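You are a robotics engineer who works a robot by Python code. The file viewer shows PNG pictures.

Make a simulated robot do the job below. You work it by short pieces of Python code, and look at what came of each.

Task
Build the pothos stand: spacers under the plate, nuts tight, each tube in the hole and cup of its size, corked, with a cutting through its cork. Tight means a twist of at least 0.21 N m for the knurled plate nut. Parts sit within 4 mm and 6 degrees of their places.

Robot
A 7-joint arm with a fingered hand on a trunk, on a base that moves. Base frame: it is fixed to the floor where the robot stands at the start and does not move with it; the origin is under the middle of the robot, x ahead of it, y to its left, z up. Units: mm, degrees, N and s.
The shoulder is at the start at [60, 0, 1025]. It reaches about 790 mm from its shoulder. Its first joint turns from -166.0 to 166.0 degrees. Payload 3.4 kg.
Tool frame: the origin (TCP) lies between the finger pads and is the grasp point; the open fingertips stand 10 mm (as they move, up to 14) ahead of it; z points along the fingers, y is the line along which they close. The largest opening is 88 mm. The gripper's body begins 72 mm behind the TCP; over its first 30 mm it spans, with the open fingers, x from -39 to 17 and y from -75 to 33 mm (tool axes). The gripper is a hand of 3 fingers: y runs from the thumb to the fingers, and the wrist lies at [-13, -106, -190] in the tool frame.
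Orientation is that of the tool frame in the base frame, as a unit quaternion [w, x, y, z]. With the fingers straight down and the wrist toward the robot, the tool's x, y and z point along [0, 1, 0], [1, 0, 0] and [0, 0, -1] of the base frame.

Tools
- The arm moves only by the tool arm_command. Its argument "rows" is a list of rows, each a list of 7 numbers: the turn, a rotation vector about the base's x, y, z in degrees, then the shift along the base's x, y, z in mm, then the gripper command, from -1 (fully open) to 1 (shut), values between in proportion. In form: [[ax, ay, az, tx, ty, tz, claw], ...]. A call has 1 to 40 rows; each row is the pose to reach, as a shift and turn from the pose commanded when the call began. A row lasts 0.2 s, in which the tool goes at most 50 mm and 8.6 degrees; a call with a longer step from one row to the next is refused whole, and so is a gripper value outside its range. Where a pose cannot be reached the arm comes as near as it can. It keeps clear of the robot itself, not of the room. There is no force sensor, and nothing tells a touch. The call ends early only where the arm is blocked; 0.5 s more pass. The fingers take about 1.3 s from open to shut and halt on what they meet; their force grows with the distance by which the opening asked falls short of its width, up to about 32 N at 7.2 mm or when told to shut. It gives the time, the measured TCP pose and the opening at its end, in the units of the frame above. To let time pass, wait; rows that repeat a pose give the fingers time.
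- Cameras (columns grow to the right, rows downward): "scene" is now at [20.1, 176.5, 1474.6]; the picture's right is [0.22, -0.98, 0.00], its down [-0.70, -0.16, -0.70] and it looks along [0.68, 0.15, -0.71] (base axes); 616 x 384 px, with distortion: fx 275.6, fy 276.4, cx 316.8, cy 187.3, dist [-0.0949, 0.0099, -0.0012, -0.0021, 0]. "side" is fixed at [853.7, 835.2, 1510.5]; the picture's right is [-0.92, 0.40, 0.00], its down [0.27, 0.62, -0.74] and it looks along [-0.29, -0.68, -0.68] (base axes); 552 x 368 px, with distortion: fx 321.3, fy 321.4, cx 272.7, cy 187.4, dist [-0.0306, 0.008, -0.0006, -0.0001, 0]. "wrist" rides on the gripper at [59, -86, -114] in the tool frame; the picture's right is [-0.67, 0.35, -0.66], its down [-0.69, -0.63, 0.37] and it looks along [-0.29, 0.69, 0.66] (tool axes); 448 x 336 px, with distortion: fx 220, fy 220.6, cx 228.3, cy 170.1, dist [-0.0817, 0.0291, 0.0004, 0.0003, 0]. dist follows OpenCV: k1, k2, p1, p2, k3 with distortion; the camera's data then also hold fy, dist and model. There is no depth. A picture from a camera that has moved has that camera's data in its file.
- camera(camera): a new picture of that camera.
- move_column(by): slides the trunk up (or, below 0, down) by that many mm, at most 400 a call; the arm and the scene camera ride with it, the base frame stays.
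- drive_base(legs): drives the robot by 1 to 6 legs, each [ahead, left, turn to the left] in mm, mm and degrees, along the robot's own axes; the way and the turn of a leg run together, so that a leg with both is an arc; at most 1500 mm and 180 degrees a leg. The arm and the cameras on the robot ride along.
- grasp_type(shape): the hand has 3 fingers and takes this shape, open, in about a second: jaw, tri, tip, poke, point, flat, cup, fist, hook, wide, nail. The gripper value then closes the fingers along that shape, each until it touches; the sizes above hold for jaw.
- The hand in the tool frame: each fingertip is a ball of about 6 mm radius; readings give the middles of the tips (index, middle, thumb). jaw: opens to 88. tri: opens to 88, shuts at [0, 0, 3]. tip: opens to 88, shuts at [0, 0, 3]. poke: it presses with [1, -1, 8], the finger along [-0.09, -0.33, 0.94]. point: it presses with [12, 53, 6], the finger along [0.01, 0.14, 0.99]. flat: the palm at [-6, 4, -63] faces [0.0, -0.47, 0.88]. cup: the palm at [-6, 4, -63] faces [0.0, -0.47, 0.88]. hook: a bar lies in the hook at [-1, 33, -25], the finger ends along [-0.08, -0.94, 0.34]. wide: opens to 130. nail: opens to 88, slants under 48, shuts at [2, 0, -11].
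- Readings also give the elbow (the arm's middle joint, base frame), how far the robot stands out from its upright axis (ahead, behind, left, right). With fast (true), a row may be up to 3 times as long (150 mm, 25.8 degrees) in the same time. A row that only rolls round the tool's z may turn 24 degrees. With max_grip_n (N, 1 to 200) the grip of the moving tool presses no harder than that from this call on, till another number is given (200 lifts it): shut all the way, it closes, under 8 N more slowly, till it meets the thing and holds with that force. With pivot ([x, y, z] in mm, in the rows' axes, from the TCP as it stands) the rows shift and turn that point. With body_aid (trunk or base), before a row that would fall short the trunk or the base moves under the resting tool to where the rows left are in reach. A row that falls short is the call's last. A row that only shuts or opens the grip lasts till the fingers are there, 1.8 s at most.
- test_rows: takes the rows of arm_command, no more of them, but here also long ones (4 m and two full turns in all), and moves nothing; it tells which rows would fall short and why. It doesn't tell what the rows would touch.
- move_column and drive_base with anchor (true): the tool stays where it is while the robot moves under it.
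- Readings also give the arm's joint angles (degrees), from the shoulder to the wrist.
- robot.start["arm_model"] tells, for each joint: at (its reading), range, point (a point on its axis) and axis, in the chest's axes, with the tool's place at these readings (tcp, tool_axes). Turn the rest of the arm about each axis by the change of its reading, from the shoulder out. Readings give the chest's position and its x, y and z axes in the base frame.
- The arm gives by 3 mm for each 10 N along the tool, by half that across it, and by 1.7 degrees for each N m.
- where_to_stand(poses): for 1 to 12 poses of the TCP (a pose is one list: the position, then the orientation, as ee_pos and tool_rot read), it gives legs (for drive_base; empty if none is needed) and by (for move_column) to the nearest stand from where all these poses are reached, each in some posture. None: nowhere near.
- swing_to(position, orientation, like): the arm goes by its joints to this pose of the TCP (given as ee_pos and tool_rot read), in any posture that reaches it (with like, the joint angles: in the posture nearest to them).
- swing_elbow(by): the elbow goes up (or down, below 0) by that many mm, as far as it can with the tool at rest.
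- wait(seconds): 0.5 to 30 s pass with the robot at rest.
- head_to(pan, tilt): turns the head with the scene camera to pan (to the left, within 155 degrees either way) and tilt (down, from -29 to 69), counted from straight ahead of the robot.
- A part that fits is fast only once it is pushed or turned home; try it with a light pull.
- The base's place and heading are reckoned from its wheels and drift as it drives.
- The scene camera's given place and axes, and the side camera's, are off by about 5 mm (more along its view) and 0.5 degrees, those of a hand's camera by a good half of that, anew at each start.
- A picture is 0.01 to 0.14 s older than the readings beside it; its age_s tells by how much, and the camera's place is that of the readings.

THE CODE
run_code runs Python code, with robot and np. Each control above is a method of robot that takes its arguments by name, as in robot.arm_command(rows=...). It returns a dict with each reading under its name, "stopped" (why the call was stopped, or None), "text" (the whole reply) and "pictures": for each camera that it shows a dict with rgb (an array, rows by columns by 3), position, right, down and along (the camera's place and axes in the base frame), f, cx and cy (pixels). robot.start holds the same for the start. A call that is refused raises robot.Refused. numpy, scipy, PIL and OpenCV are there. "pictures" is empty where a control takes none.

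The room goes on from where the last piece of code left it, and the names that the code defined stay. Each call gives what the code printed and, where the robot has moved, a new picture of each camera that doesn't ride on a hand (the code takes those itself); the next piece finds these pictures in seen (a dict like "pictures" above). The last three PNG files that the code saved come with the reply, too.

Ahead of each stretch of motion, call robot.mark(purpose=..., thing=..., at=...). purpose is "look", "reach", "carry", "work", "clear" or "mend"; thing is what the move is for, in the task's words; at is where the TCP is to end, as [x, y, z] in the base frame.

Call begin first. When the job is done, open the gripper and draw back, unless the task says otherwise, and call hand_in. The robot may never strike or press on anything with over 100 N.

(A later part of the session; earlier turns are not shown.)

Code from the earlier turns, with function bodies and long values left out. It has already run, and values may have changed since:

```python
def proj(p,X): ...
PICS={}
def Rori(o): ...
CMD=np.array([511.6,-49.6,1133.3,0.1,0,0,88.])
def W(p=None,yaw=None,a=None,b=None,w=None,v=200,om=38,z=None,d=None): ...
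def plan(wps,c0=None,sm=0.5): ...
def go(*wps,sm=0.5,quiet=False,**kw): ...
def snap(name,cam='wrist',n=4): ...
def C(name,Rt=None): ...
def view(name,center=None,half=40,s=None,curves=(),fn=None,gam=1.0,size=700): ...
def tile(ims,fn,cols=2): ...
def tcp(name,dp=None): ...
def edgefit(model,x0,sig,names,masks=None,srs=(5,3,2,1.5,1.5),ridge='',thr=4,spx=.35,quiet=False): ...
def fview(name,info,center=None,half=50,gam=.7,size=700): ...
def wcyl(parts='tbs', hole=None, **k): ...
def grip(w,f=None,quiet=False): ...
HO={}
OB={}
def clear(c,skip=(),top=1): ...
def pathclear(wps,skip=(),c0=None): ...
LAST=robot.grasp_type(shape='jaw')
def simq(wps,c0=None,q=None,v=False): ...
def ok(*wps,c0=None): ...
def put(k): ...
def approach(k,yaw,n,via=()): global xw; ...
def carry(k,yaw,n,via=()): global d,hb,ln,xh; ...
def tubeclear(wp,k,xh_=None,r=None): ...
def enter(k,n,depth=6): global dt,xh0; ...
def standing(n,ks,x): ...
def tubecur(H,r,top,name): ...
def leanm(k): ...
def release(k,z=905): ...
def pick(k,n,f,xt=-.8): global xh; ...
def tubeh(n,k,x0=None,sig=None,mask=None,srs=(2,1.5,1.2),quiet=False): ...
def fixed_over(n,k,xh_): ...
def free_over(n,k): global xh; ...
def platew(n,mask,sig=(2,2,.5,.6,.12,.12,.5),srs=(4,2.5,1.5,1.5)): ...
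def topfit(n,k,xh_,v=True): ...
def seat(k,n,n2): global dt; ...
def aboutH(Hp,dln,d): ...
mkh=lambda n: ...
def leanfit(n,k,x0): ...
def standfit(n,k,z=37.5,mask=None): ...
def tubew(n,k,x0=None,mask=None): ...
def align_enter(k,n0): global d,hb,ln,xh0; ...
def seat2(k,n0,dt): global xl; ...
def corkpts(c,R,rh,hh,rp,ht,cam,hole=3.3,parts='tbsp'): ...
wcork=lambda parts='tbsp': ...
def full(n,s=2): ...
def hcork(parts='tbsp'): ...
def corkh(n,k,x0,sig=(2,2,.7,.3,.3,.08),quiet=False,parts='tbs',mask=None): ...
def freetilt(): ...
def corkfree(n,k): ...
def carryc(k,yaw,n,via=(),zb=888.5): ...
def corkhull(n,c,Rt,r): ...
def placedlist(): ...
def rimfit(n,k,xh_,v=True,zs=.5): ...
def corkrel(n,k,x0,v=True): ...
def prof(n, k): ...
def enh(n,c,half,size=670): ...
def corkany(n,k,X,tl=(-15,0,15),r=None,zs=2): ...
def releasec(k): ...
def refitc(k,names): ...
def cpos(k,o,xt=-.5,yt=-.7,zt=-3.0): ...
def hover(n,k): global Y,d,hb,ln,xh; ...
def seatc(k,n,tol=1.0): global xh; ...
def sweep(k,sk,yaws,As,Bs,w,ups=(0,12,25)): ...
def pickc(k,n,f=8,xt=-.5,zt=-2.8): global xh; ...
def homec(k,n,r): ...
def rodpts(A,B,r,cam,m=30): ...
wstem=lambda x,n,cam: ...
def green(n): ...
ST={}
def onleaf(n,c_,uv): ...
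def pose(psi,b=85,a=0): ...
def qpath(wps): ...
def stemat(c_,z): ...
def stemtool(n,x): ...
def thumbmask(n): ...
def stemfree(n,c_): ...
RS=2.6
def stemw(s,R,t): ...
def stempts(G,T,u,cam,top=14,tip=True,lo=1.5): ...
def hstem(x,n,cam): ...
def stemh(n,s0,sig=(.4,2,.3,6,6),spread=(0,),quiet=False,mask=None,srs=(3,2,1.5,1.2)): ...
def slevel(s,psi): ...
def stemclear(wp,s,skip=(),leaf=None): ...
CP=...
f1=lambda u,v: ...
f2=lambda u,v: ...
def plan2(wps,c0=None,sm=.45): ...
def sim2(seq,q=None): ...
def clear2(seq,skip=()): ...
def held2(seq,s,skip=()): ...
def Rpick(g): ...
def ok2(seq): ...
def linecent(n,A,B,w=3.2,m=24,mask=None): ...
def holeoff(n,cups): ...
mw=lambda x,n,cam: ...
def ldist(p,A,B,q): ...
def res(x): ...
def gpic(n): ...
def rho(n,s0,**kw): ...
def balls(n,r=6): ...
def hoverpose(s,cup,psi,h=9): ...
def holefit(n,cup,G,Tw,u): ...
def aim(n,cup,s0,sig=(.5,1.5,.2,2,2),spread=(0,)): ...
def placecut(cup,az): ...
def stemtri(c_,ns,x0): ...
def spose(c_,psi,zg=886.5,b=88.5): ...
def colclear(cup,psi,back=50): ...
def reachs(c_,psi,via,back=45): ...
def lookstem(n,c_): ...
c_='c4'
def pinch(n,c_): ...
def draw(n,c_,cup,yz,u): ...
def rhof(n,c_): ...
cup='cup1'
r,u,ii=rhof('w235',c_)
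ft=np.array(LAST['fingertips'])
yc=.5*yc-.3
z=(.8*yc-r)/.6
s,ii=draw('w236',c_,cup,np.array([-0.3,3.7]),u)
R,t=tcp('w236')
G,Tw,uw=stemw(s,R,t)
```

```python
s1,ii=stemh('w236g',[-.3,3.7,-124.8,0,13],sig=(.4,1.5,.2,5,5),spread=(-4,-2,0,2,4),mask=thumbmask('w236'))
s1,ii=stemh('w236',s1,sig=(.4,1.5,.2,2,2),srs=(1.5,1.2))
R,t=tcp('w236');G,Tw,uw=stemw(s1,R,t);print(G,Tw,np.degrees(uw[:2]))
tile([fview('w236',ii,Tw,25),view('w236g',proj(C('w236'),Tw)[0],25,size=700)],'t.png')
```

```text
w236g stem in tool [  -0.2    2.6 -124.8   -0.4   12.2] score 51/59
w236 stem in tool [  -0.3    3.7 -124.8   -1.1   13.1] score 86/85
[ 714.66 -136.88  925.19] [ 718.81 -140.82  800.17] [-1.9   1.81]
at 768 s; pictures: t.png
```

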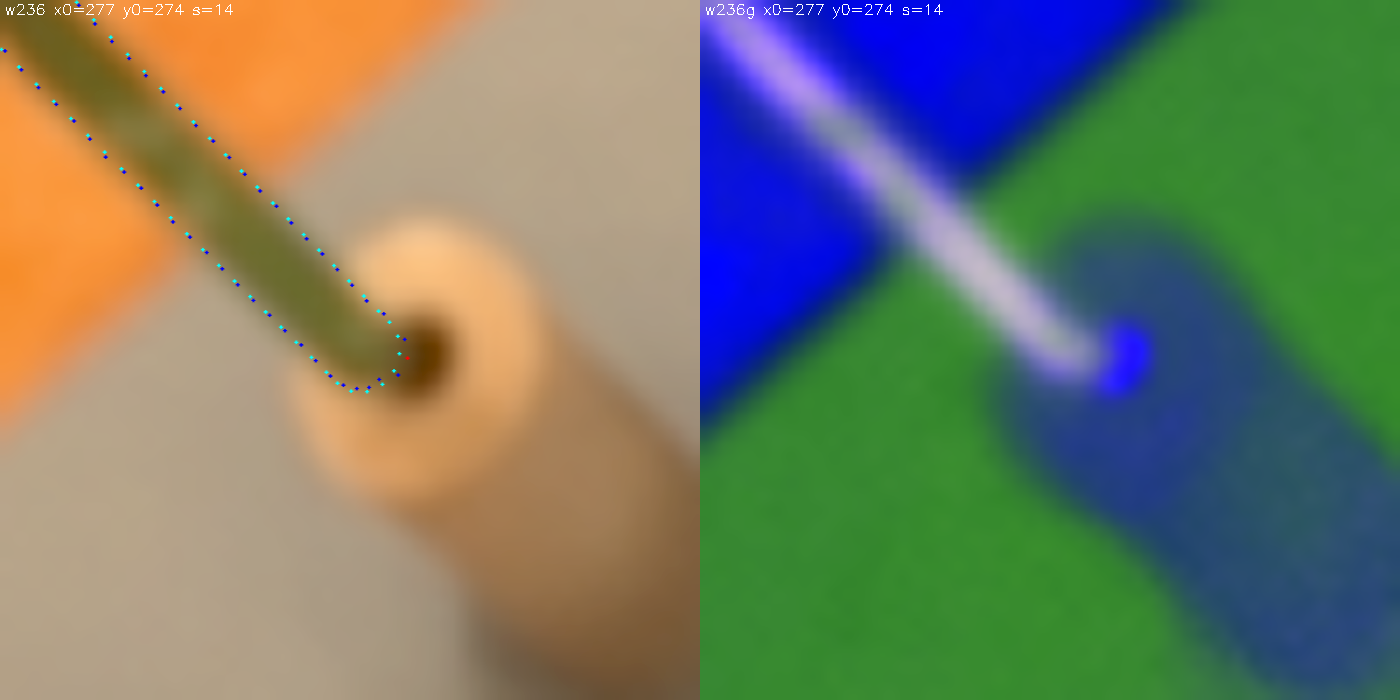

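```python
s=s1;psi=-14
ph,oh=hoverpose(s,cup,psi,h=9);print(ph,oh)
wp=[W([705,-115,965],v=120),W([690,0,1030],-120,v=170),W([700,200,1036],*oh,v=170),W(ph+[-30,-15,8],v=150),W(ph,v=70)]
print(pathclear(wp),stemclear(wp,s),simq(wp),ok(*wp))
print([k for k in OB])
```

```text
[ 785.56  315.32 1029.63] [-104.     -0.35   85.67]
((39.2, 'c2l', 10), array([ 710., -135.,  930., -128.,   -1.,   88.,    2.])) (7.1, 'corkMin', array([ 786.,  315., 1030.])) (array([ -25.,   54.,   23.,   84.,   79., -101.,   43.]), 37, np.float64(0.0)) True
['base', 'plate', 'postL', 'postR', 'spL', 'spR', 'nutB', 'c1h', 'c1s', 'c1l', 'c2h', 'c2s', 'c2l', 'c3h', 'c4h', 'c5h', 'c5s', 'c5l', 'rest1', 'rest2', 'shelf', 'nutA', 'tubeBigin', 'tubeMin', 'tubeSin', 'tubeFLin', 'tubeLin', 'corkBigin', 'corkFLin', 'corkSin', 'corkMin', 'corkLin', 'mat', 'cup5s', 'cup5l']
at 768 s; pictures: scene, side
```

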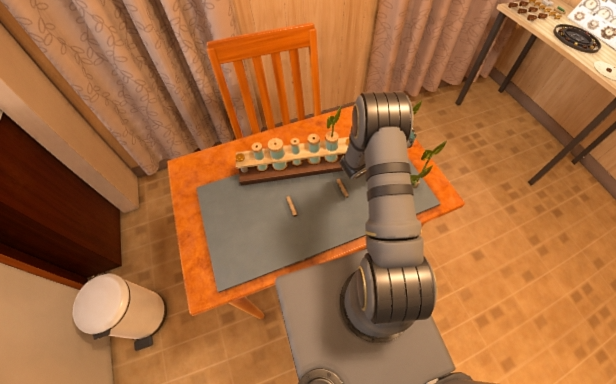

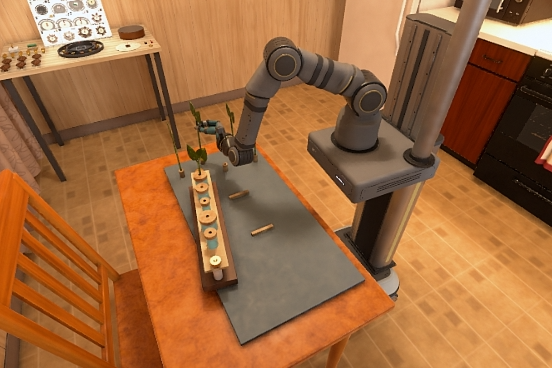

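```python
go(*wp,sm=.45);print(LAST['fingertips'])
snap('w237',n=3)
s,Hh,Tw,v,h,dd,u=aim('w237',cup,s,spread=(-3,0,3));print('rho',.8*s[0]-.6*s[1])
```

```text
pos [ 786.2  316.4 1026.2] err [ 0.64  1.08 -3.43] ori [-103.89   -0.43   85.8 ] w 5.6 q [-26.0, 54.4, 21.5, 84.1, 79.9, -100.0, 42.8] stop None
[[4.6, 8.2, 3.3], [-9.9, 8.2, 2.7], [0.1, -7.6, 2.1]]
w237 stem [  -0.4    4.7 -124.8   -7.4    9.4] hole [796.7 306.7 893.8  15.7] tip [788.1 322.6 901.2] h 7.4 miss along ray [  5.16 -11.86] ray [ 0.46 -0.55 -1.  ] lean [ 1.3 -3.2]
rho -3.1451773905671088
at 774 s; pictures: scene, side, t.png
```

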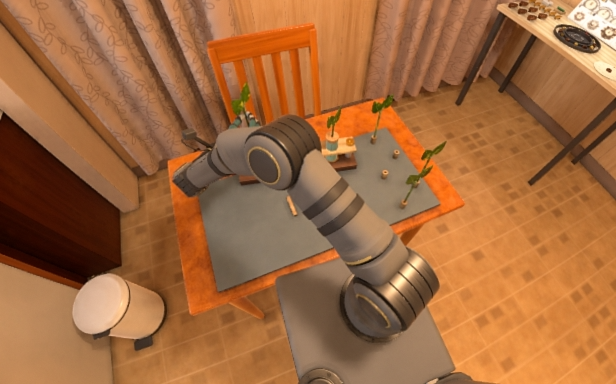

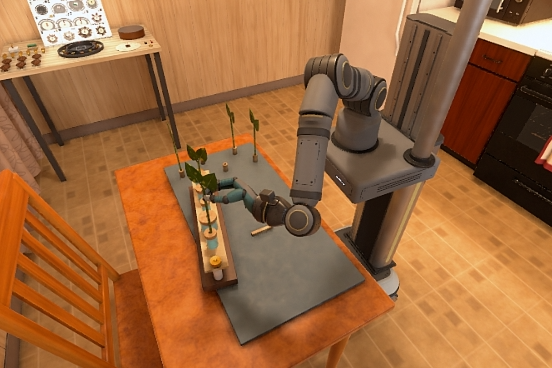

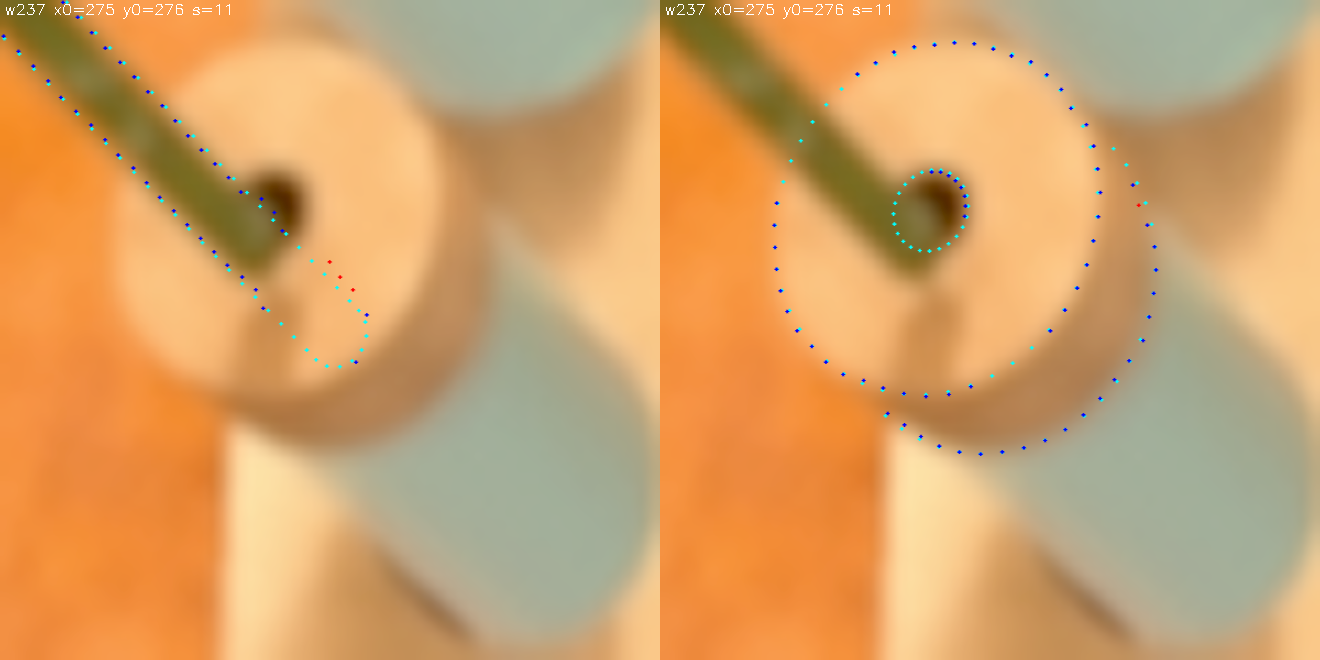

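```python
def tipscan(n,s):
    """slide the tip along the view line till it meets the end of the green"""
    R,t=tcp(n);ct=R.T@(C(n)['position']-t);T=np.array(s[2:5]);d=np.r_[0,T[1:]-ct[1:]];d/=np.linalg.norm(d)
    I=PICS[n]['rgb'].astype(float)+6;gr=I[...,1]/I[...,0]
    from scipy.ndimage import map_coordinates as mc
    ks=np.arange(-25,45,.25);G=np.r_[0,s[0],s[1]]
    uv=proj(C(n),np.array([t+R@(T+k*d) for k in ks]));val=mc(gr,[uv[:,1],uv[:,0]],order=1)
    hi=np.median(val[-30:]);i=len(ks)-30
    lo=np.percentile(val[:100],20);th=(hi+lo)/2
    while i>0 and val[i]>th:i-=1
    k=ks[i]+RS*1.0*np.linalg.norm(T-ct)/abs(T[0]-ct[0])*abs(T[0]-ct[0])/np.linalg.norm(T-ct)
    s2=np.array(s,float);s2[2:5]=T+k*d;return s2,(round(hi,2),round(lo,2),k)
def stemh2(n,s0,sig=(.5,1.5,.2,2,2),spread=(-3,0,3)):
    ng=gpic(n);s,_=stemh(ng,s0,sig=(sig[0],sig[1],sig[2],4,4),spread=spread,quiet=True,mask=thumbmask(n));s[0]=s0[0];s,inf=tipscan(n,s)
    s,ii=stemh(n,s,sig=(sig[0],sig[1],sig[2],1.5,1.5),quiet=True,srs=(1.5,1.2));print(n,'scan',inf,'stem',s.round(1),'rho %.1f'%(.8*s[0]-.6*s[1]));return s,ii
def aim(n,cup,s0,spread=(-3,0,3)):
    s,ii=stemh2(n,s0,spread=spread);G,Tw,u=stemw(s,*tcp(n));x,ih=holefit(n,cup,G,Tw,u)
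    cam=C(n)['position'];v=(Tw-cam)/(cam[2]-Tw[2]);h=Tw[2]-x[2];dd=(x[:3]-(Tw+v*h))[:2]
    print(n,'hole',x[:4].round(1),'tip',Tw.round(1),'h %.1f'%h,'miss along ray',dd.round(2),'ray',v.round(2),'lean',np.degrees(u[:2]).round(1))
    tile([fview(n,ii,Tw,30),fview(n,ih,Tw,30)],'t.png');return s,x[:3],Tw,v,h,dd,u
_=stemh2('w236',s1)
s,Hh,Tw,v,h,dd,u=aim('w237',cup,s1)
```

```text
w236 scan (np.float64(0.77), np.float64(0.64), np.float64(0.10000000000000009)) stem [  -0.4    3.6 -124.8   -1.1   13.1] rho -2.5
w237 scan (np.float64(0.7), np.float64(0.66), np.float64(1.1)) stem [  -0.5    4.5 -124.8   -0.6   18.4] rho -3.1
w237 hole [796.7 306.7 893.8  15.7] tip [795.2 313.9 900.7] h 6.9 miss along ray [-1.88 -3.1 ] ray [ 0.49 -0.59 -1.  ] lean [-1.9  0.9]
at 774 s; pictures: t.png
```

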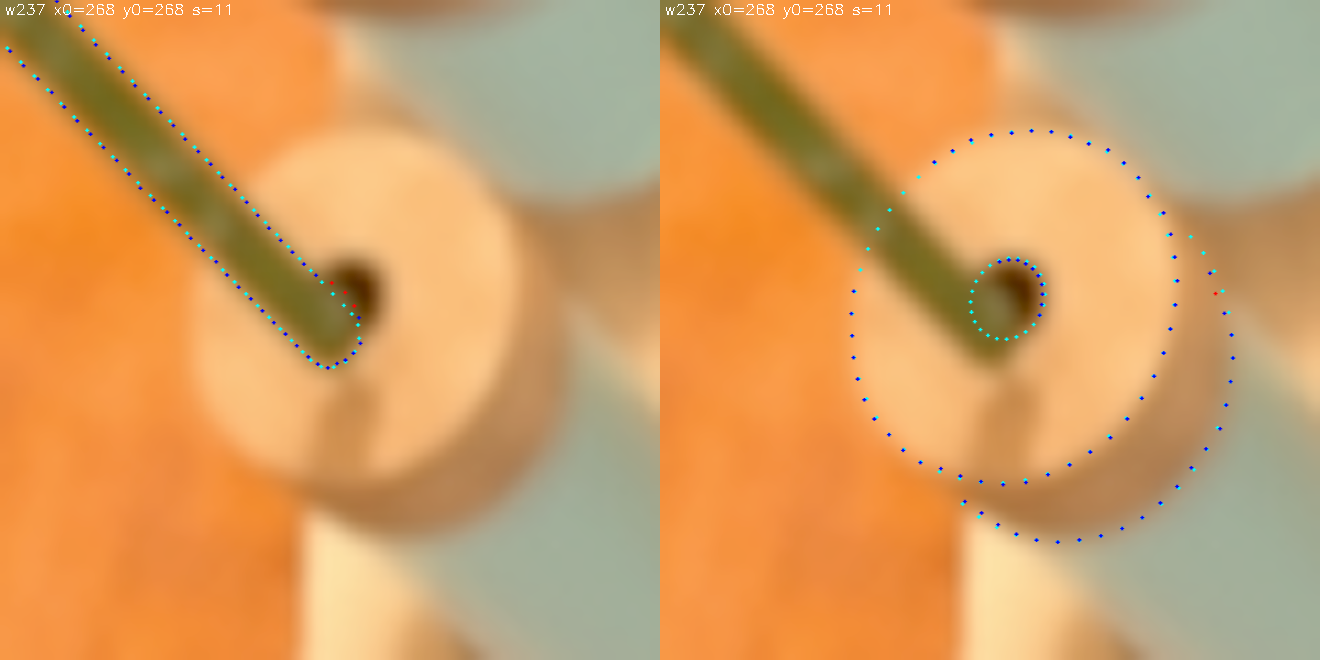

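```python
go(W(d=np.r_[dd,0]+v*2.6,v=16),sm=.2);print(LAST['fingertips'])
snap('w238',n=1)
s,Hh,Tw,v,h,dd,u=aim('w238',cup,s,spread=(0,))
```

```text
pos [ 784.6  310.  1024.8] err [-0.36 -0.68 -2.23] ori [-103.89   -0.43   85.8 ] w 5.6 q [-25.5, 53.9, 21.4, 85.6, 79.9, -99.8, 43.7] stop None
[[4.6, 8.2, 3.3], [-9.9, 8.2, 2.7], [0.1, -7.6, 2.1]]
w238 scan (np.float64(0.55), np.float64(0.65), np.float64(40.1)) stem [  -0.5    5.3 -124.8   17.5   52.4] rho -3.6
w238 hole [796.8 306.5 893.8  15.7] tip [822.1 282.6 896.4] h 2.5 miss along ray [-26.92  25.72] ray [ 0.64 -0.72 -1.  ] lean [-13.7  11.7]
at 775 s; pictures: scene, side, t.png
```

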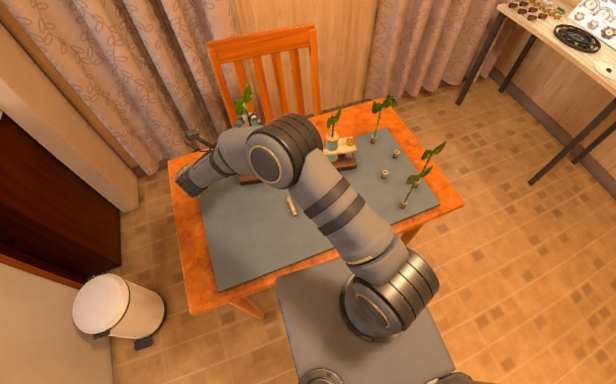

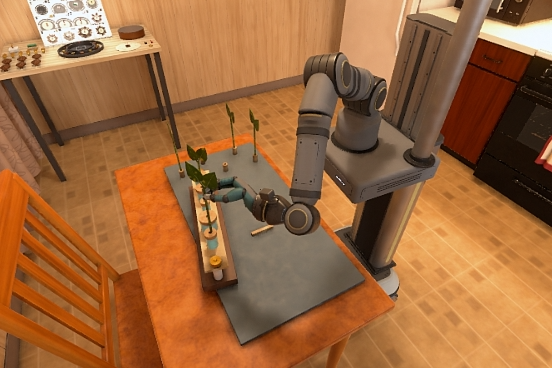

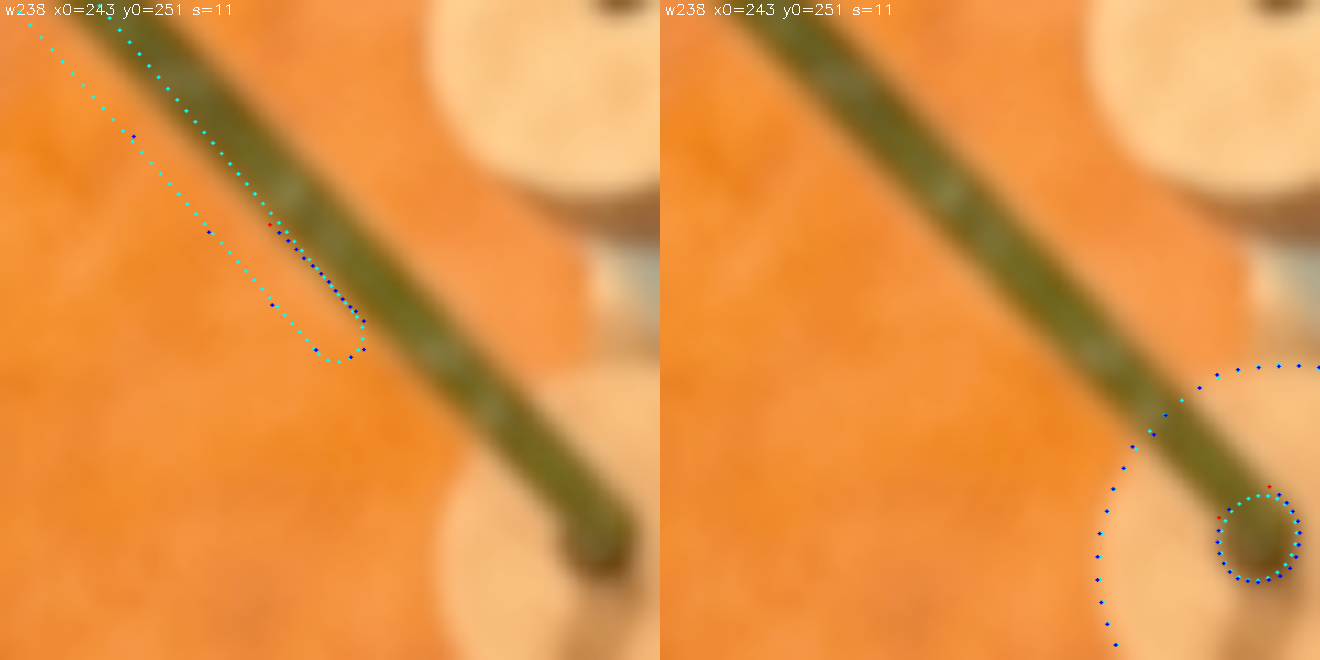

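```python
def tipscan(n,s):
    R,t=tcp(n);ct=R.T@(C(n)['position']-t);T=np.array(s[2:5]);G=np.r_[0,s[0],s[1]];e=(G-T)/np.linalg.norm(G-T)
    from scipy.ndimage import map_coordinates as mc
    I=PICS[n]['rgb'].astype(float)+6;ks=np.arange(-25,45,.25);uv=proj(C(n),np.array([t+R@(T+k*e) for k in ks]))
    c=np.array([mc(I[...,j],[uv[:,1],uv[:,0]],order=1) for j in range(3)]).T;ref=np.median(c[-60:],0);d=np.abs(c[:,0]-ref[0])+2*np.abs((c[:,0]-c[:,1])-(ref[0]-ref[1]))
    i=len(ks)-60
    while i>0 and d[i]<75:i-=1
    P=T+(ks[i]+RS*1.3)*e;P=ct+(P-ct)*(T[0]-ct[0])/(P[0]-ct[0]);s2=np.array(s,float);s2[2:5]=P;return s2,ks[i]
def stemh2(n,s0,sig=(.5,1.5,.2,2,2),spread=(-3,0,3),scan=True):
    s=np.array(s0,float)
    if scan:
        ng=gpic(n);s,_=stemh(ng,s0,sig=(sig[0],sig[1],sig[2],4,4),spread=spread,quiet=True,mask=thumbmask(n));s[0]=s0[0];s,inf=tipscan(n,s)
    s,ii=stemh(n,s,sig=(sig[0],sig[1],sig[2],1.5,1.5),quiet=True,srs=(2,1.5,1.2));print(n,'stem',s.round(1),'rho %.1f'%(.8*s[0]-.6*s[1]));return s,ii
def aim(n,cup,s0,spread=(-3,0,3),scan=True):
    s,ii=stemh2(n,s0,spread=spread,scan=scan);G,Tw,u=stemw(s,*tcp(n));x,ih=holefit(n,cup,G,Tw,u)
    cam=C(n)['position'];v=(Tw-cam)/(cam[2]-Tw[2]);h=Tw[2]-x[2];dd=(x[:3]-(Tw+v*h))[:2]
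    print(n,'hole',x[:4].round(1),'tip',Tw.round(1),'h %.1f'%h,'miss along ray',dd.round(2),'ray',v.round(2),'lean',np.degrees(u[:2]).round(1))
    tile([fview(n,ii,Tw,20),fview(n,ih,Tw,20)],'t.png');return s,x[:3],Tw,v,h,dd,u
s237=np.array([-.5,4.5,-124.8,-.6,18.4])
stemh2('w236',s1);stemh2('w237',s1)
s,Hh,Tw,v,h,dd,u=aim('w238',cup,s237,scan=False)
```

```text
w236 stem [  -0.4    3.6 -124.8   -2.8   10.8] rho -2.5
w237 stem [  -0.5    4.5 -124.8   -0.6   18.5] rho -3.1
w238 stem [  -0.5    4.5 -124.8   -1.3   17.6] rho -3.1
w238 hole [796.9 306.5 893.8  15.7] tip [793.  309.2 898.7] h 4.9 miss along ray [1.47 0.18] ray [ 0.49 -0.59 -1.  ] lean [-1.8  0.5]
at 775 s; pictures: t.png
```

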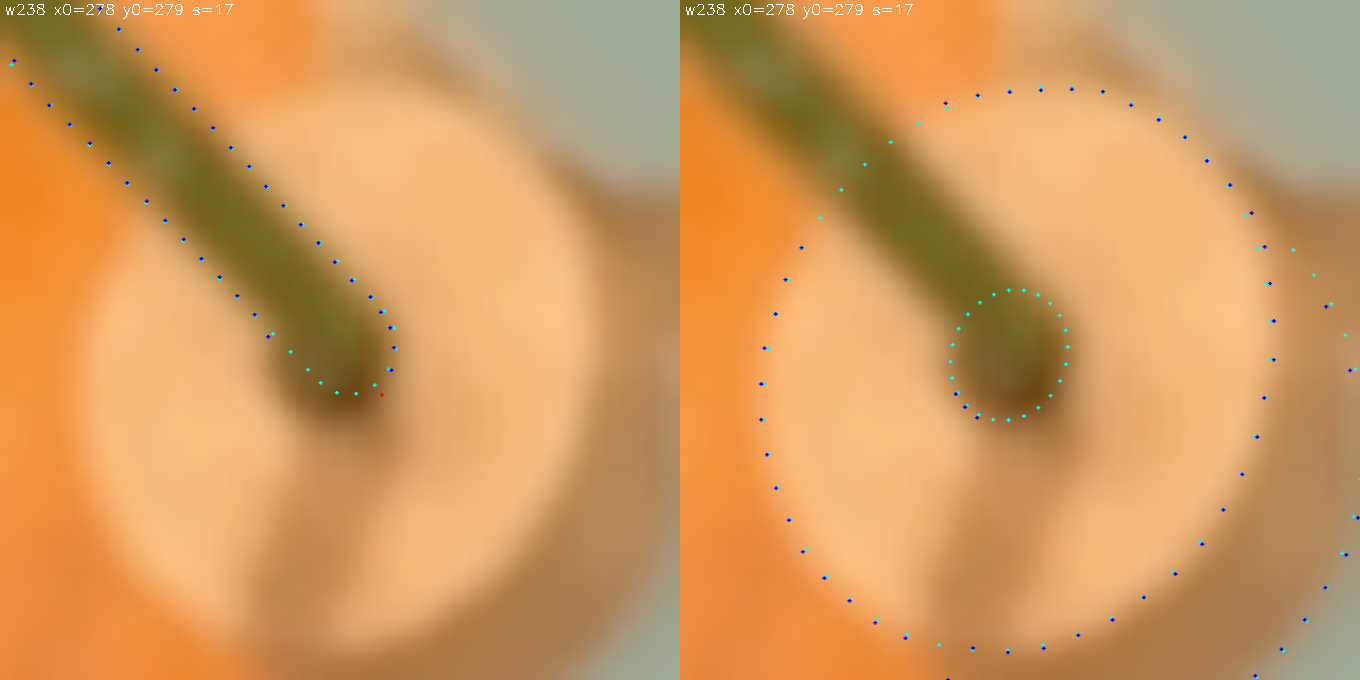

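```python
robot.mark(purpose='carry',thing='cutting',at=[float(CP[cup][0]),float(CP[cup][1]),919.])
go(W(d=[0.7,0.5,0],v=8),W(d=v*(h-0.8),v=10),W(d=[0,0,-4],v=10),sm=.2);print(LAST['fingertips'])
snap('w239',n=1)
s9,ii=stemh('w239',s237,sig=(.5,1.5,.2,1.5,1.5),srs=(2,1.5,1.2));G,Tw,u=stemw(s9,*tcp('w239'));x,ih=holefit('w239',cup,G,Tw,u);print(G,Tw,x[:3],np.degrees(u[:2]))
tile([view('w239',proj(C('w239'),x[:3])[0],20,size=700),fview('w239',ii,x[:3],20)],'t.png')
```

```text
pos [ 788.4  309.8 1017.1] err [ 0.72  1.02 -1.85] ori [-103.89   -0.43   85.8 ] w 5.6 q [-25.3, 55.1, 21.0, 84.7, 79.4, -99.2, 44.0] stop None
[[4.6, 8.2, 3.3], [-9.9, 8.2, 2.7], [0.1, -7.6, 2.1]]
w239 stem in tool [  -0.5    4.4 -124.8   -1.1   17.7] score 84/80
[ 792.81  309.09 1017.01] [796.65 307.66 891.56] [796.04 307.88 893.77] [-1.75  0.65]
at 776 s; pictures: scene, side, t.png
```

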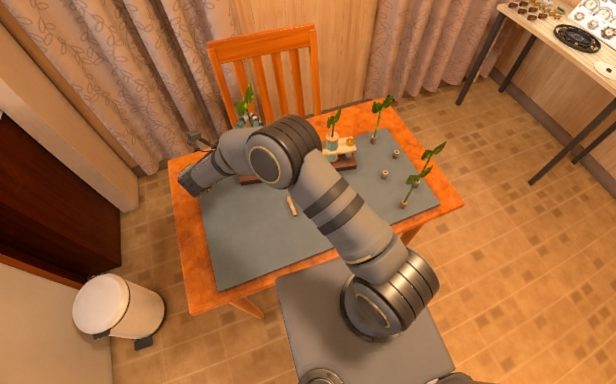

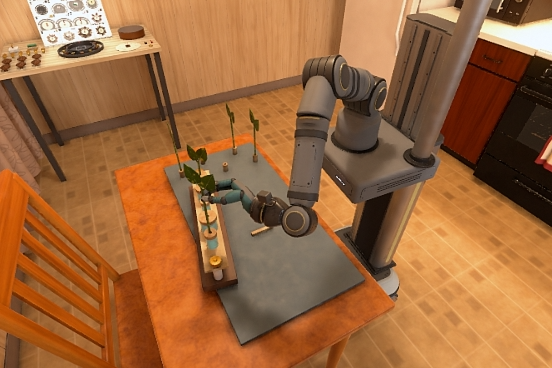

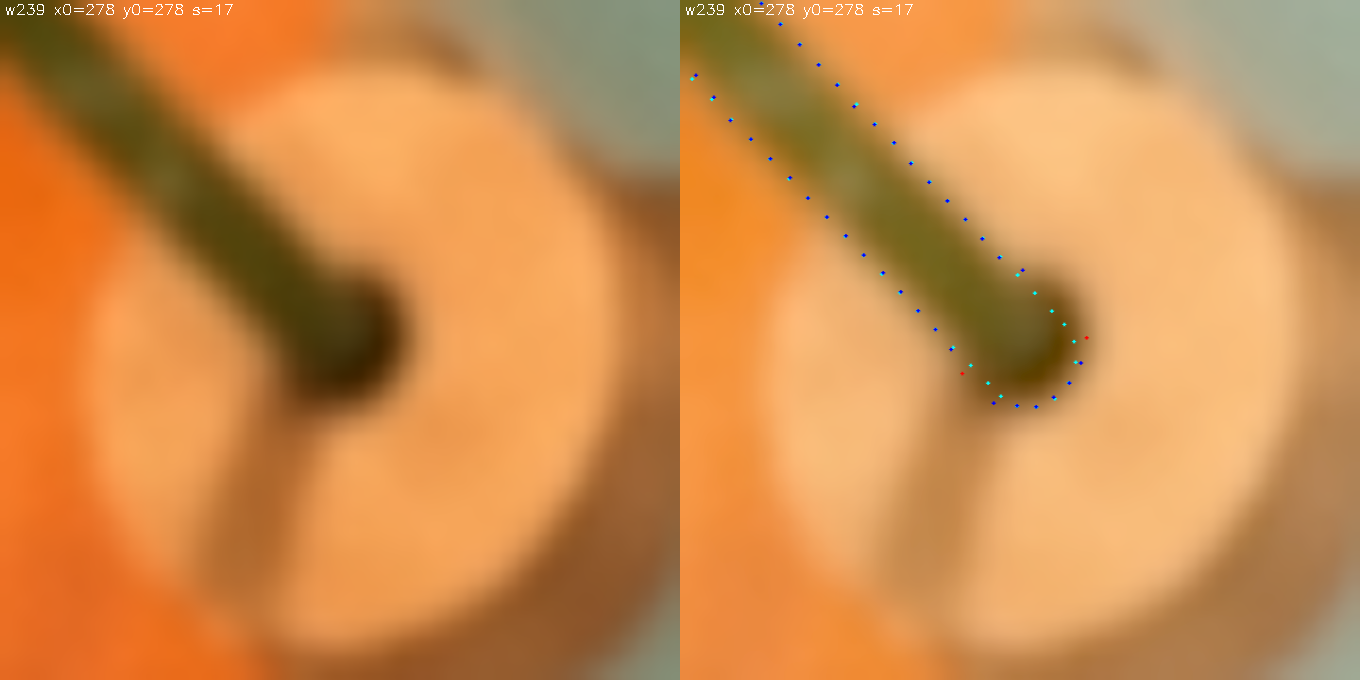

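```python
p0=CMD[:3].copy()
wp=[W(p0+[0.3,0,-15],v=30),W([p0[0]+1.3,p0[1],935],v=60),W([p0[0]+1.4,p0[1],921.2],v=25)]
print(pathclear(wp,skip=('corkMin',)),ok(*wp))
go(*wp,sm=.3);print(LAST['fingertips'])
snap('w240',n=2)
tile([view('w240',proj(C('w240'),np.r_[CP[cup][:2],905])[0],70,size=700)],'t.png',cols=1)
```

```text
((18.9, 'corkBigin', 4), array([ 789.,  309.,  921., -104.,   -0.,   86.,    2.])) True
pos [789.2 309.1 918.8] err [ 0.12  0.32 -2.4 ] ori [-103.89   -0.43   85.8 ] w 5.6 q [-27.8, 71.6, 18.3, 75.1, 77.4, -98.5, 51.0] stop None
[[4.6, 8.2, 3.3], [-9.9, 8.2, 2.7], [0.1, -7.6, 2.1]]
at 779 s; pictures: scene, side, t.png
```

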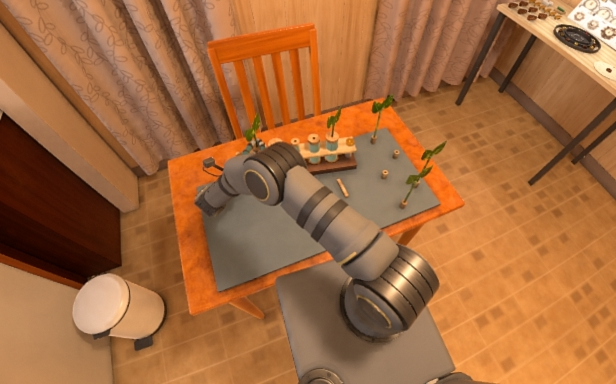

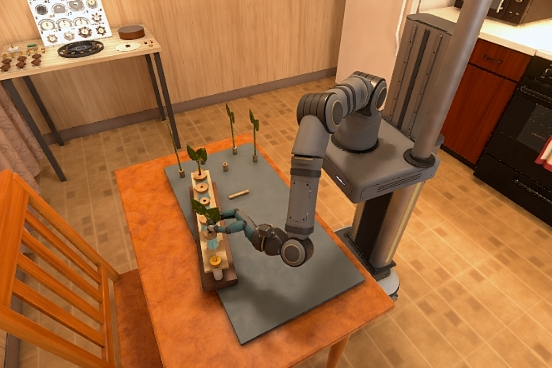

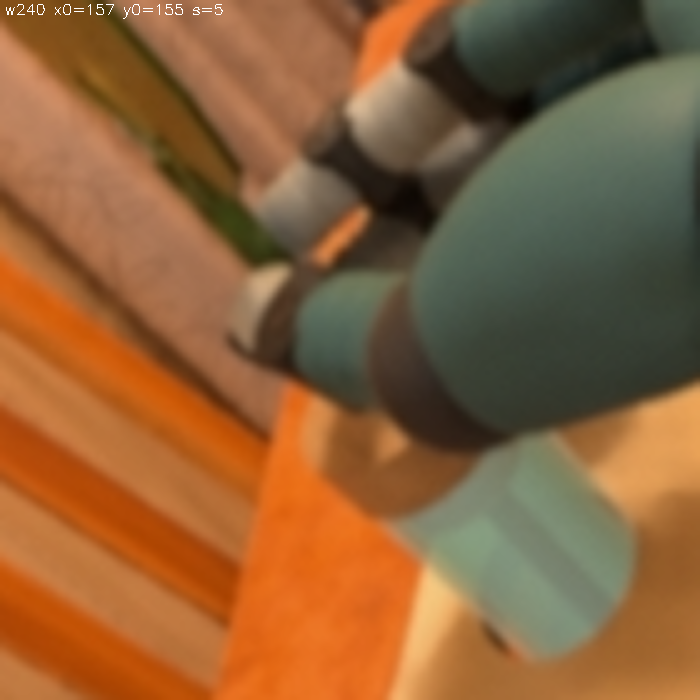

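```python
placecut('cup1',130)
c_='c5';cup='cup2';psi=-12
p,o=spose(c_,psi);print(p,o,ST[c_],HO[c_])
zt0=Rori(CMD[3:6])[:,2];c0=CMD.copy();c0[6]=22
via=[W(CMD[:3]-zt0*45,w=22,v=110),W([700,200,915],v=200),W([690,-40,893],*o,v=200)]
zt=Rori(o)[:,2];wp=via+[W(p-45*zt,*o,w=19,v=180),W(p,v=70)]
print(pathclear(wp[:1],c0=c0),pathclear(wp[1:],skip=('c5s','c5l'),c0=plan(wp[:1],c0)[-1]),pathclear(wp,skip=[k for k in OB if k!='c5l'],c0=c0),simq(wp),ok(*wp))
for ps in(-14,-12,-9,-6):
    p_,o_=spose(c_,ps);print(ps,clear(np.r_[p_,o_,19],('c5s','c5l')),clear(np.r_[p_+[0,0,40],o_,4],('c5s','c5l')))
for ps in(0,5,10,14):print(ps,colclear('cup2',ps))
```

```text
[801.24 -97.   888.22] [-102.      0.17   88.01] [803.23 -98.05   1.29  -0.77   2.6 ] [802.3  -96.98 789.42   0.     0.     9.18   0.    29.18]
((2.5, 'cup1l', 7), array([ 788.,  309.,  921., -104.,   -0.,   86.,   22.])) ((10.4, 'cup1l', 6), array([ 745.,  317.,  924., -104.,   -0.,   86.,   22.])) ((5.4, 'c5l', 2), array([ 800.,  -97.,  888., -102.,    0.,   88.,   19.])) (array([  7.,  67., -12.,  97.,  40., -69.,  87.]), 43, np.float64(0.0)) True
-14 (12.8, 'plate', 12) (43.3, 'nutB', 12)
-12 (16.4, 'plate', 12) (46.5, 'nutB', 12)
-9 (22.0, 'plate', 12) (51.3, 'plate', 12)
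-6 (28.0, 'plate', 12) (55.3, 'plate', 12)
0 ((12.2, 'corkSin', 4), 418)
5 ((9.2, 'corkSin', 3), 404)
10 ((6.0, 'corkSin', 3), 391)
14 ((4.2, 'corkSin', 3), 381)
at 779 s; pictures: scene, side
```

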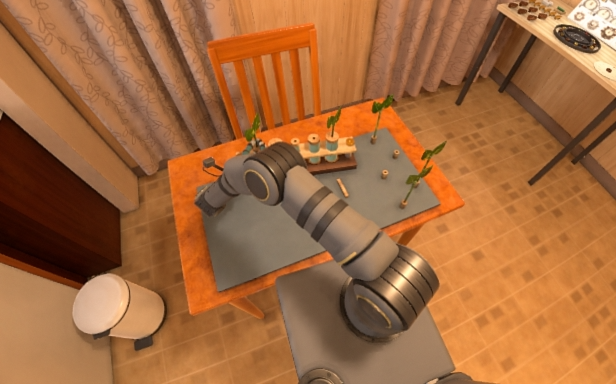

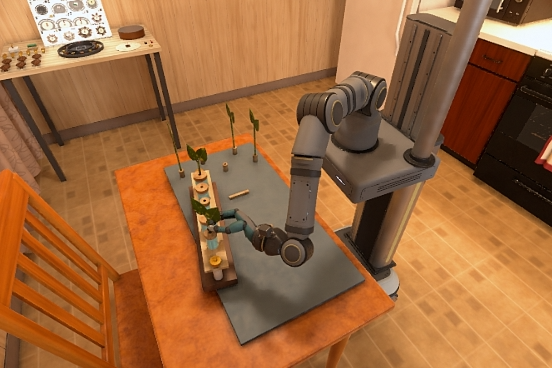

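```python
robot.mark(purpose='clear',thing='cutting',at=(CMD[:3]-zt0*45).tolist())
grip(22)
robot.mark(purpose='reach',thing='cutting',at=p.tolist())
wp=via+[W(p-45*zt,*o,w=19,v=180),W(p-4*zt,v=70)]
go(*wp,sm=.45)
yz,ii=lookstem('w241',c_)
tile([fview('w241',ii,LAST['ee_pos'],60),view('w241',[290,270],60,size=700)],'t.png')
```

```text
grip 22.1 [[5.6, 16.5, 3.0], [-9.7, 16.6, 3.1], [-0.2, -17.2, 2.1]]
pos [798.4 -96.6 885.6] err [ 1.08 -0.43 -2.76] ori [-102.1     0.18   87.86] w 19.3 q [4.4, 67.6, -13.6, 96.8, 41.1, -67.8, 88.1] stop None
w241 holder [804.6 -98.2 789.7] stem [804.3 -97.5   0.7  -0.5   2.7] score 26/27 in tool [ 0.  -0.1  6.9] dir [ 0.  -1.7]
prior [0.  0.8 6.6] rho -4.2 estimate y,z [-1.5  5.1]
at 786 s; pictures: scene, side, t.png
```

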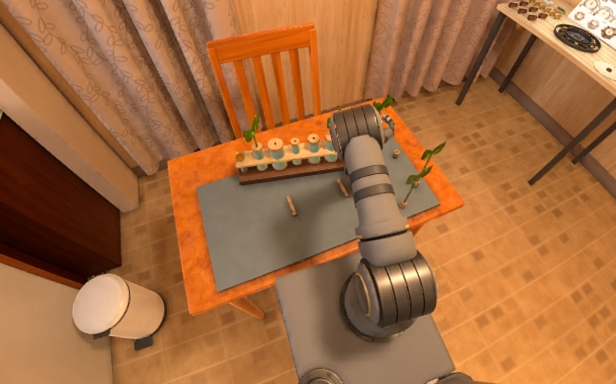

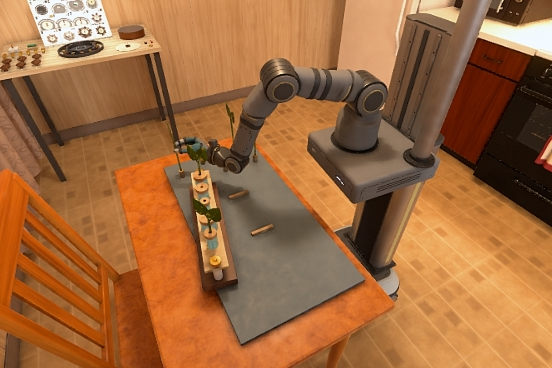

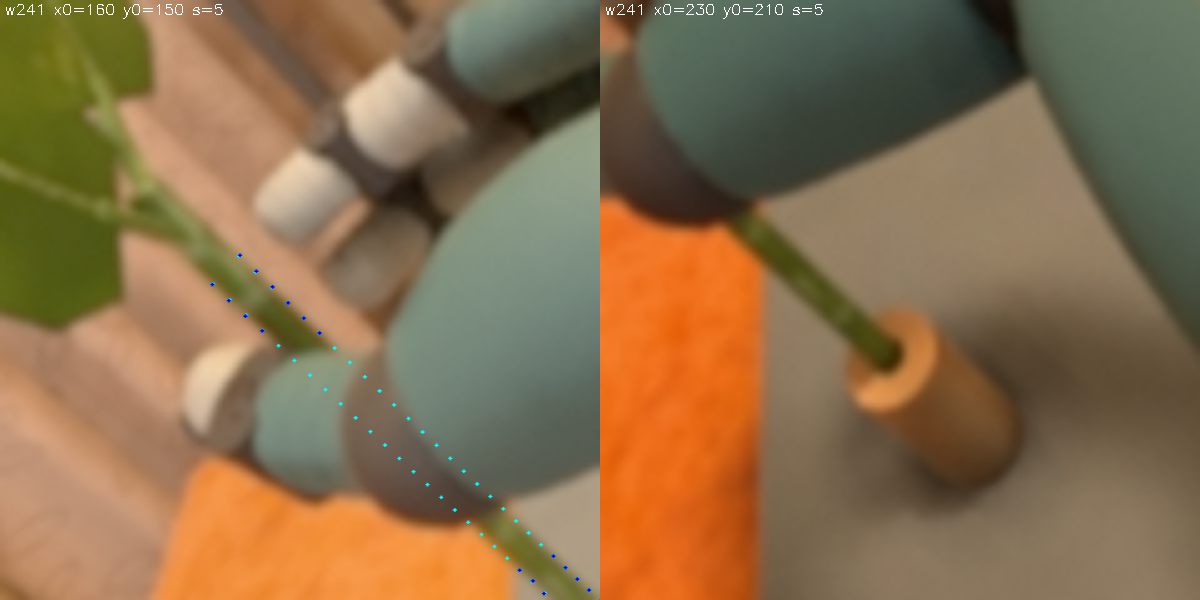

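```python
go(W(d=Rori(CMD[3:6])@[0,-1.0,2.6],v=15),sm=.2)
r,u,ii=rhof('w242',c_)
```

```text
pos [801.2 -98.3 886.3] err [ 1.13 -2.57 -1.97] ori [-102.1     0.02   87.88] w 19.3 q [4.5, 67.8, -13.6, 96.3, 41.3, -67.6, 87.8] stop None
w242 holder [805.7 -99.9 789.8] stem [804.7 -98.5   0.8  -0.2   2.7] score 26/28 in tool [ 0.  -0.5  4.1] dir [-0.1 -1.6]
rho -2.8 [[4.4, 16.1, 3.1], [-9.6, 16.0, 3.1], [0.1, -16.6, 1.9]]
at 786 s; pictures: scene, side
```

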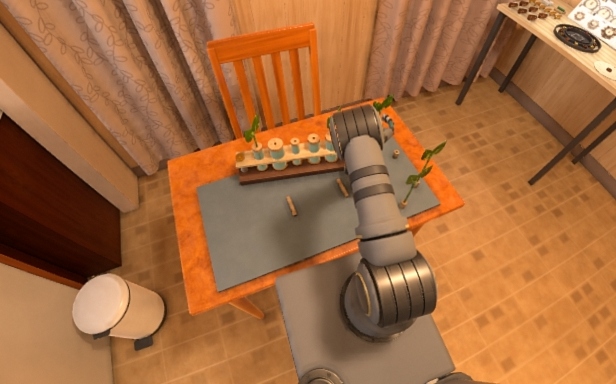

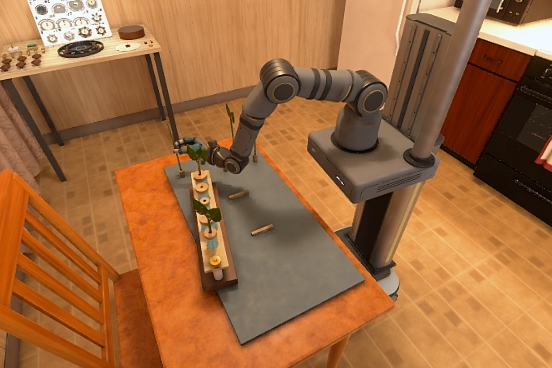

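```python
grip(2.5,4)
r,u,ii=rhof('w243',c_)
ft=np.array(LAST['fingertips']);yc=(ft[2,1]+.64*ft[0,1]+.36*ft[1,1])/2;yc=.5*yc-.3;z=(.8*yc-r)/.6;print(yc,z)
tile([fview('w243',ii,LAST['ee_pos'],60)],'t.png',cols=1)
```

```text
grip 3.9 [[4.9, 5.8, 3.0], [-8.4, 7.2, 2.7], [-0.4, -8.8, 2.0]]
w243 holder [806.  -99.7 789.7] stem [804.7 -98.7   2.1   0.3   2.6] score 20/21 in tool [ 0.  -1.1  5.3] dir [-0.6 -0.9]
rho -4.0 [[4.9, 5.8, 3.0], [-8.4, 7.2, 2.7], [-0.4, -8.8, 2.0]]
-0.9240000000000002 5.505150763044726
at 788 s; pictures: scene, side, t.png
```

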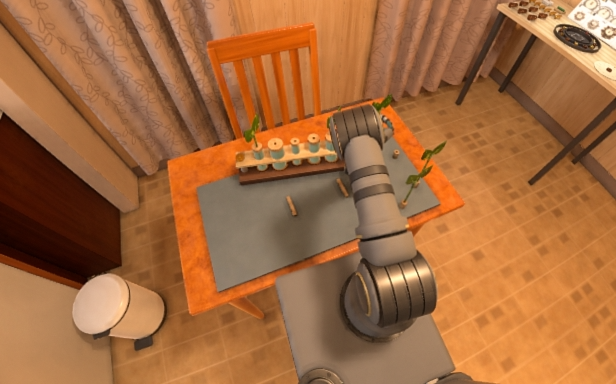

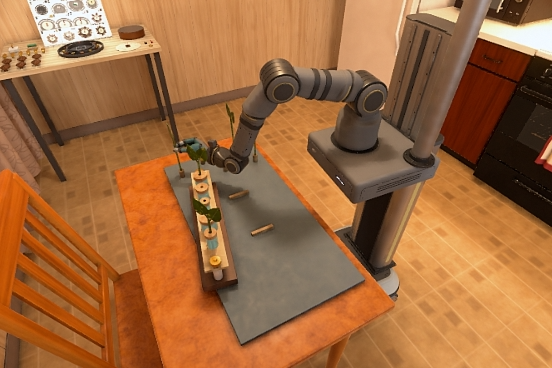

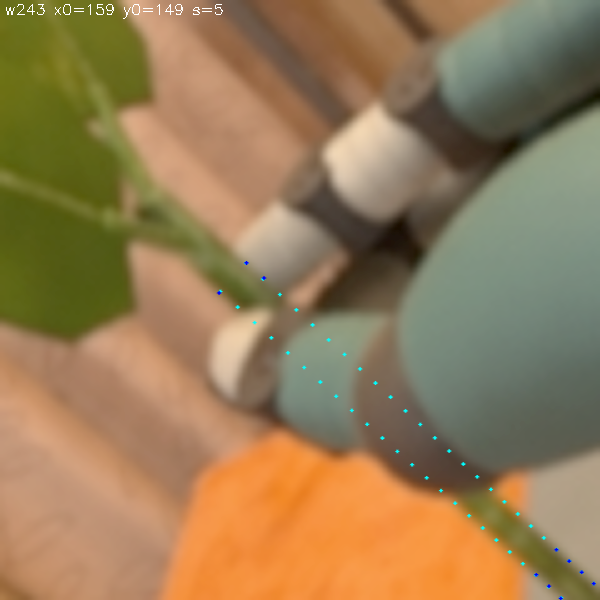

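```python
robot.mark(purpose='mend',thing='cutting',at=(CMD[:3]+Rori(CMD[3:6])@[0,0,2.8]).tolist())
grip(14)
go(W(d=Rori(CMD[3:6])@[0,0,2.8],v=15),sm=.2)
r,u,ii=rhof('w244',c_)
```

```text
grip 12.9 [[4.9, 12.6, 3.8], [-9.5, 12.9, 3.7], [0.0, -13.4, 3.3]]
pos [803.  -95.9 885.7] err [ 0.19  0.41 -2.47] ori [-102.09    0.19   87.94] w 13.9 q [4.4, 67.9, -13.5, 95.9, 41.5, -67.5, 87.6] stop None
w244 holder [805.9 -98.6 789.8] stem [806.  -97.1   2.2  -0.3   2.6] score 17/21 in tool [0.  0.  5.6] dir [-0.3 -0.8]
rho -3.3 [[4.9, 12.6, 3.8], [-9.5, 12.9, 3.7], [0.2, -14.4, 3.0]]
at 790 s; pictures: scene, side
```

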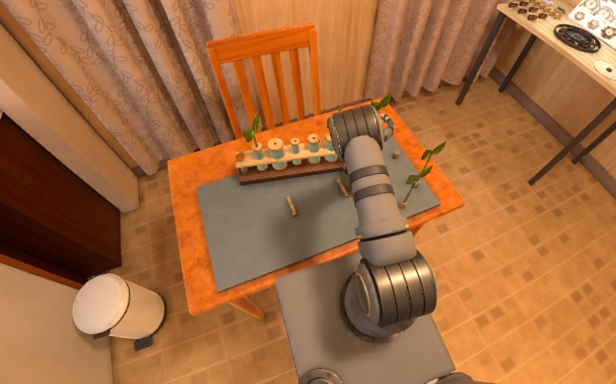

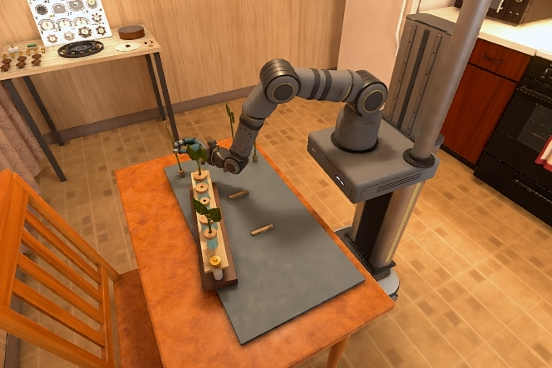

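```python
go(W(d=Rori(CMD[3:6])@[0,0.3,2.9],v=15),sm=.2)
r,u,ii=rhof('w245',c_)
tile([fview('w245',ii,LAST['ee_pos'],60)],'t.png',cols=1)
```

```text
pos [804.4 -97.6 886.7] err [-1.18 -0.39 -1.37] ori [-102.09    0.19   87.94] w 13.9 q [4.5, 68.1, -13.4, 95.2, 41.6, -67.1, 87.2] stop None
w245 holder [805.2 -99.7 789.8] stem [805.2 -98.    1.8  -0.2   2.6] score 19/24 in tool [0.  0.2 2.4] dir [-0.3 -1. ]
rho -1.3 [[4.9, 12.6, 3.8], [-9.5, 12.9, 3.7], [0.2, -14.4, 3.0]]
at 791 s; pictures: scene, side, t.png
```

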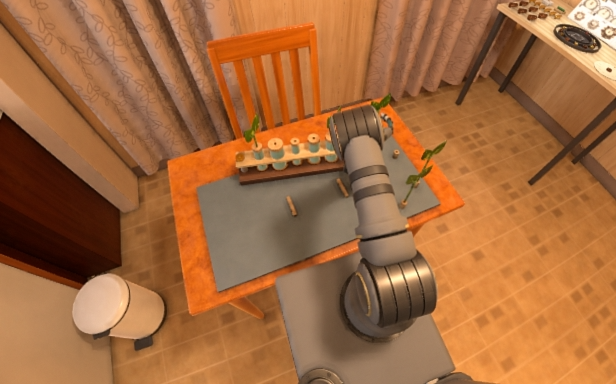

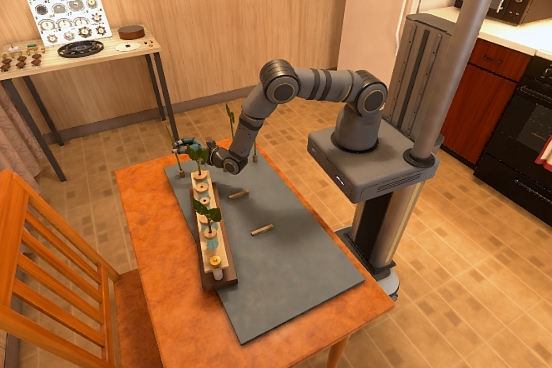

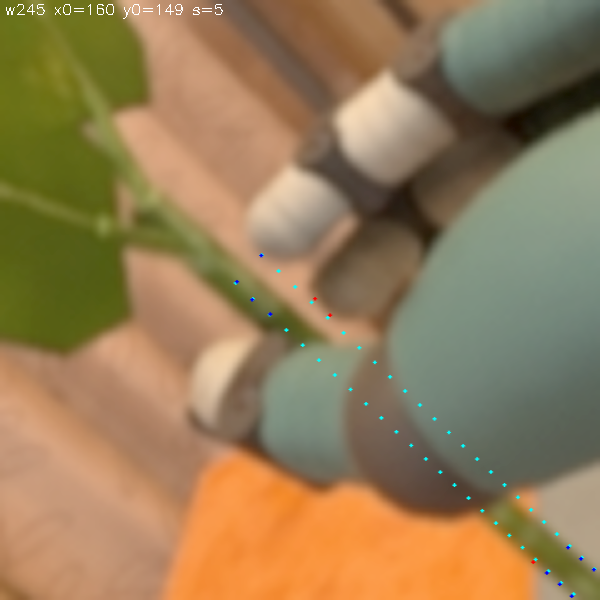

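```python
def stemfree(n,c_):
    hx,ih=edgefit(wcyl('tsb'),HO[c_],[2,2,.6,.01,.01,.1,.01,.5],[n],masks={n:thumbmask(n)},srs=(4,2,1.5),quiet=True);dh=hx[:2]-HO[c_][:2]
    x0=ST[c_].copy();x0[:2]=.5*(x0[:2]+hx[:2]);x0[4]=2.6;best=None;ng=gpic(n);Gi=PICS[ng]['rgb'][...,1].astype(float)
    from scipy.ndimage import map_coordinates as mc
    for s in(-9,-7,-5,-2.5,0,2.5,5,7):
        e=np.array([C(n)['position'][1]-x0[1],x0[0]-C(n)['position'][0]]);e/=np.linalg.norm(e);xs=x0.copy();xs[2:4]+=s*e
        x,ii=edgefit(wstem,xs,[.7,.7,1.5,1.5,.05],[n],masks={n:thumbmask(n)},srs=(2.5,1.5,1.2),thr=5,quiet=True);sc=np.exp(-.5*(ii[n]['e']/.5)**2).sum()
        if best is None or sc>best[0]:best=(sc,x,ii)
    sc,x,ii=best;g,u=stemtool(n,x);print(n,'holder',hx[:3].round(1),'stem',x.round(1),'score %.0f/%d'%(sc,len(ii[n]['e'])),'in tool',g.round(1),'dir',np.degrees(u[1:]).round(1),'rho %.1f'%(.8*g[1]-.6*g[2]));return x,g,u,ii
ims=[]
for n in['w242','w243','w244','w245']:
    x,g,u,ii=stemfree(n,c_);ims.append(fview(n,ii,[235,225],75,size=750))
tile(ims,'t.png')
```

```text
w242 holder [805.7 -99.9 789.8] stem [804.7 -98.5   0.8  -0.2   2.7] score 26/28 in tool [ 0.  -0.5  4.1] dir [-0.1 -1.6] rho -2.8
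w243 holder [806.  -99.7 789.7] stem [804.7 -98.7   2.1   0.3   2.6] score 20/21 in tool [ 0.  -1.1  5.3] dir [-0.6 -0.9] rho -4.0
w244 holder [805.9 -98.6 789.8] stem [805.5 -97.3   3.9   2.    2.6] score 24/25 in tool [ 0.  -2.2  6.4] dir [-1.7 -0. ] rho -5.5
w245 holder [805.2 -99.7 789.8] stem [804.6 -98.2   3.9   2.1   2.7] score 26/28 in tool [ 0.  -2.1  3.4] dir [-1.9 -0.2] rho -3.7
at 791 s; pictures: t.png
```

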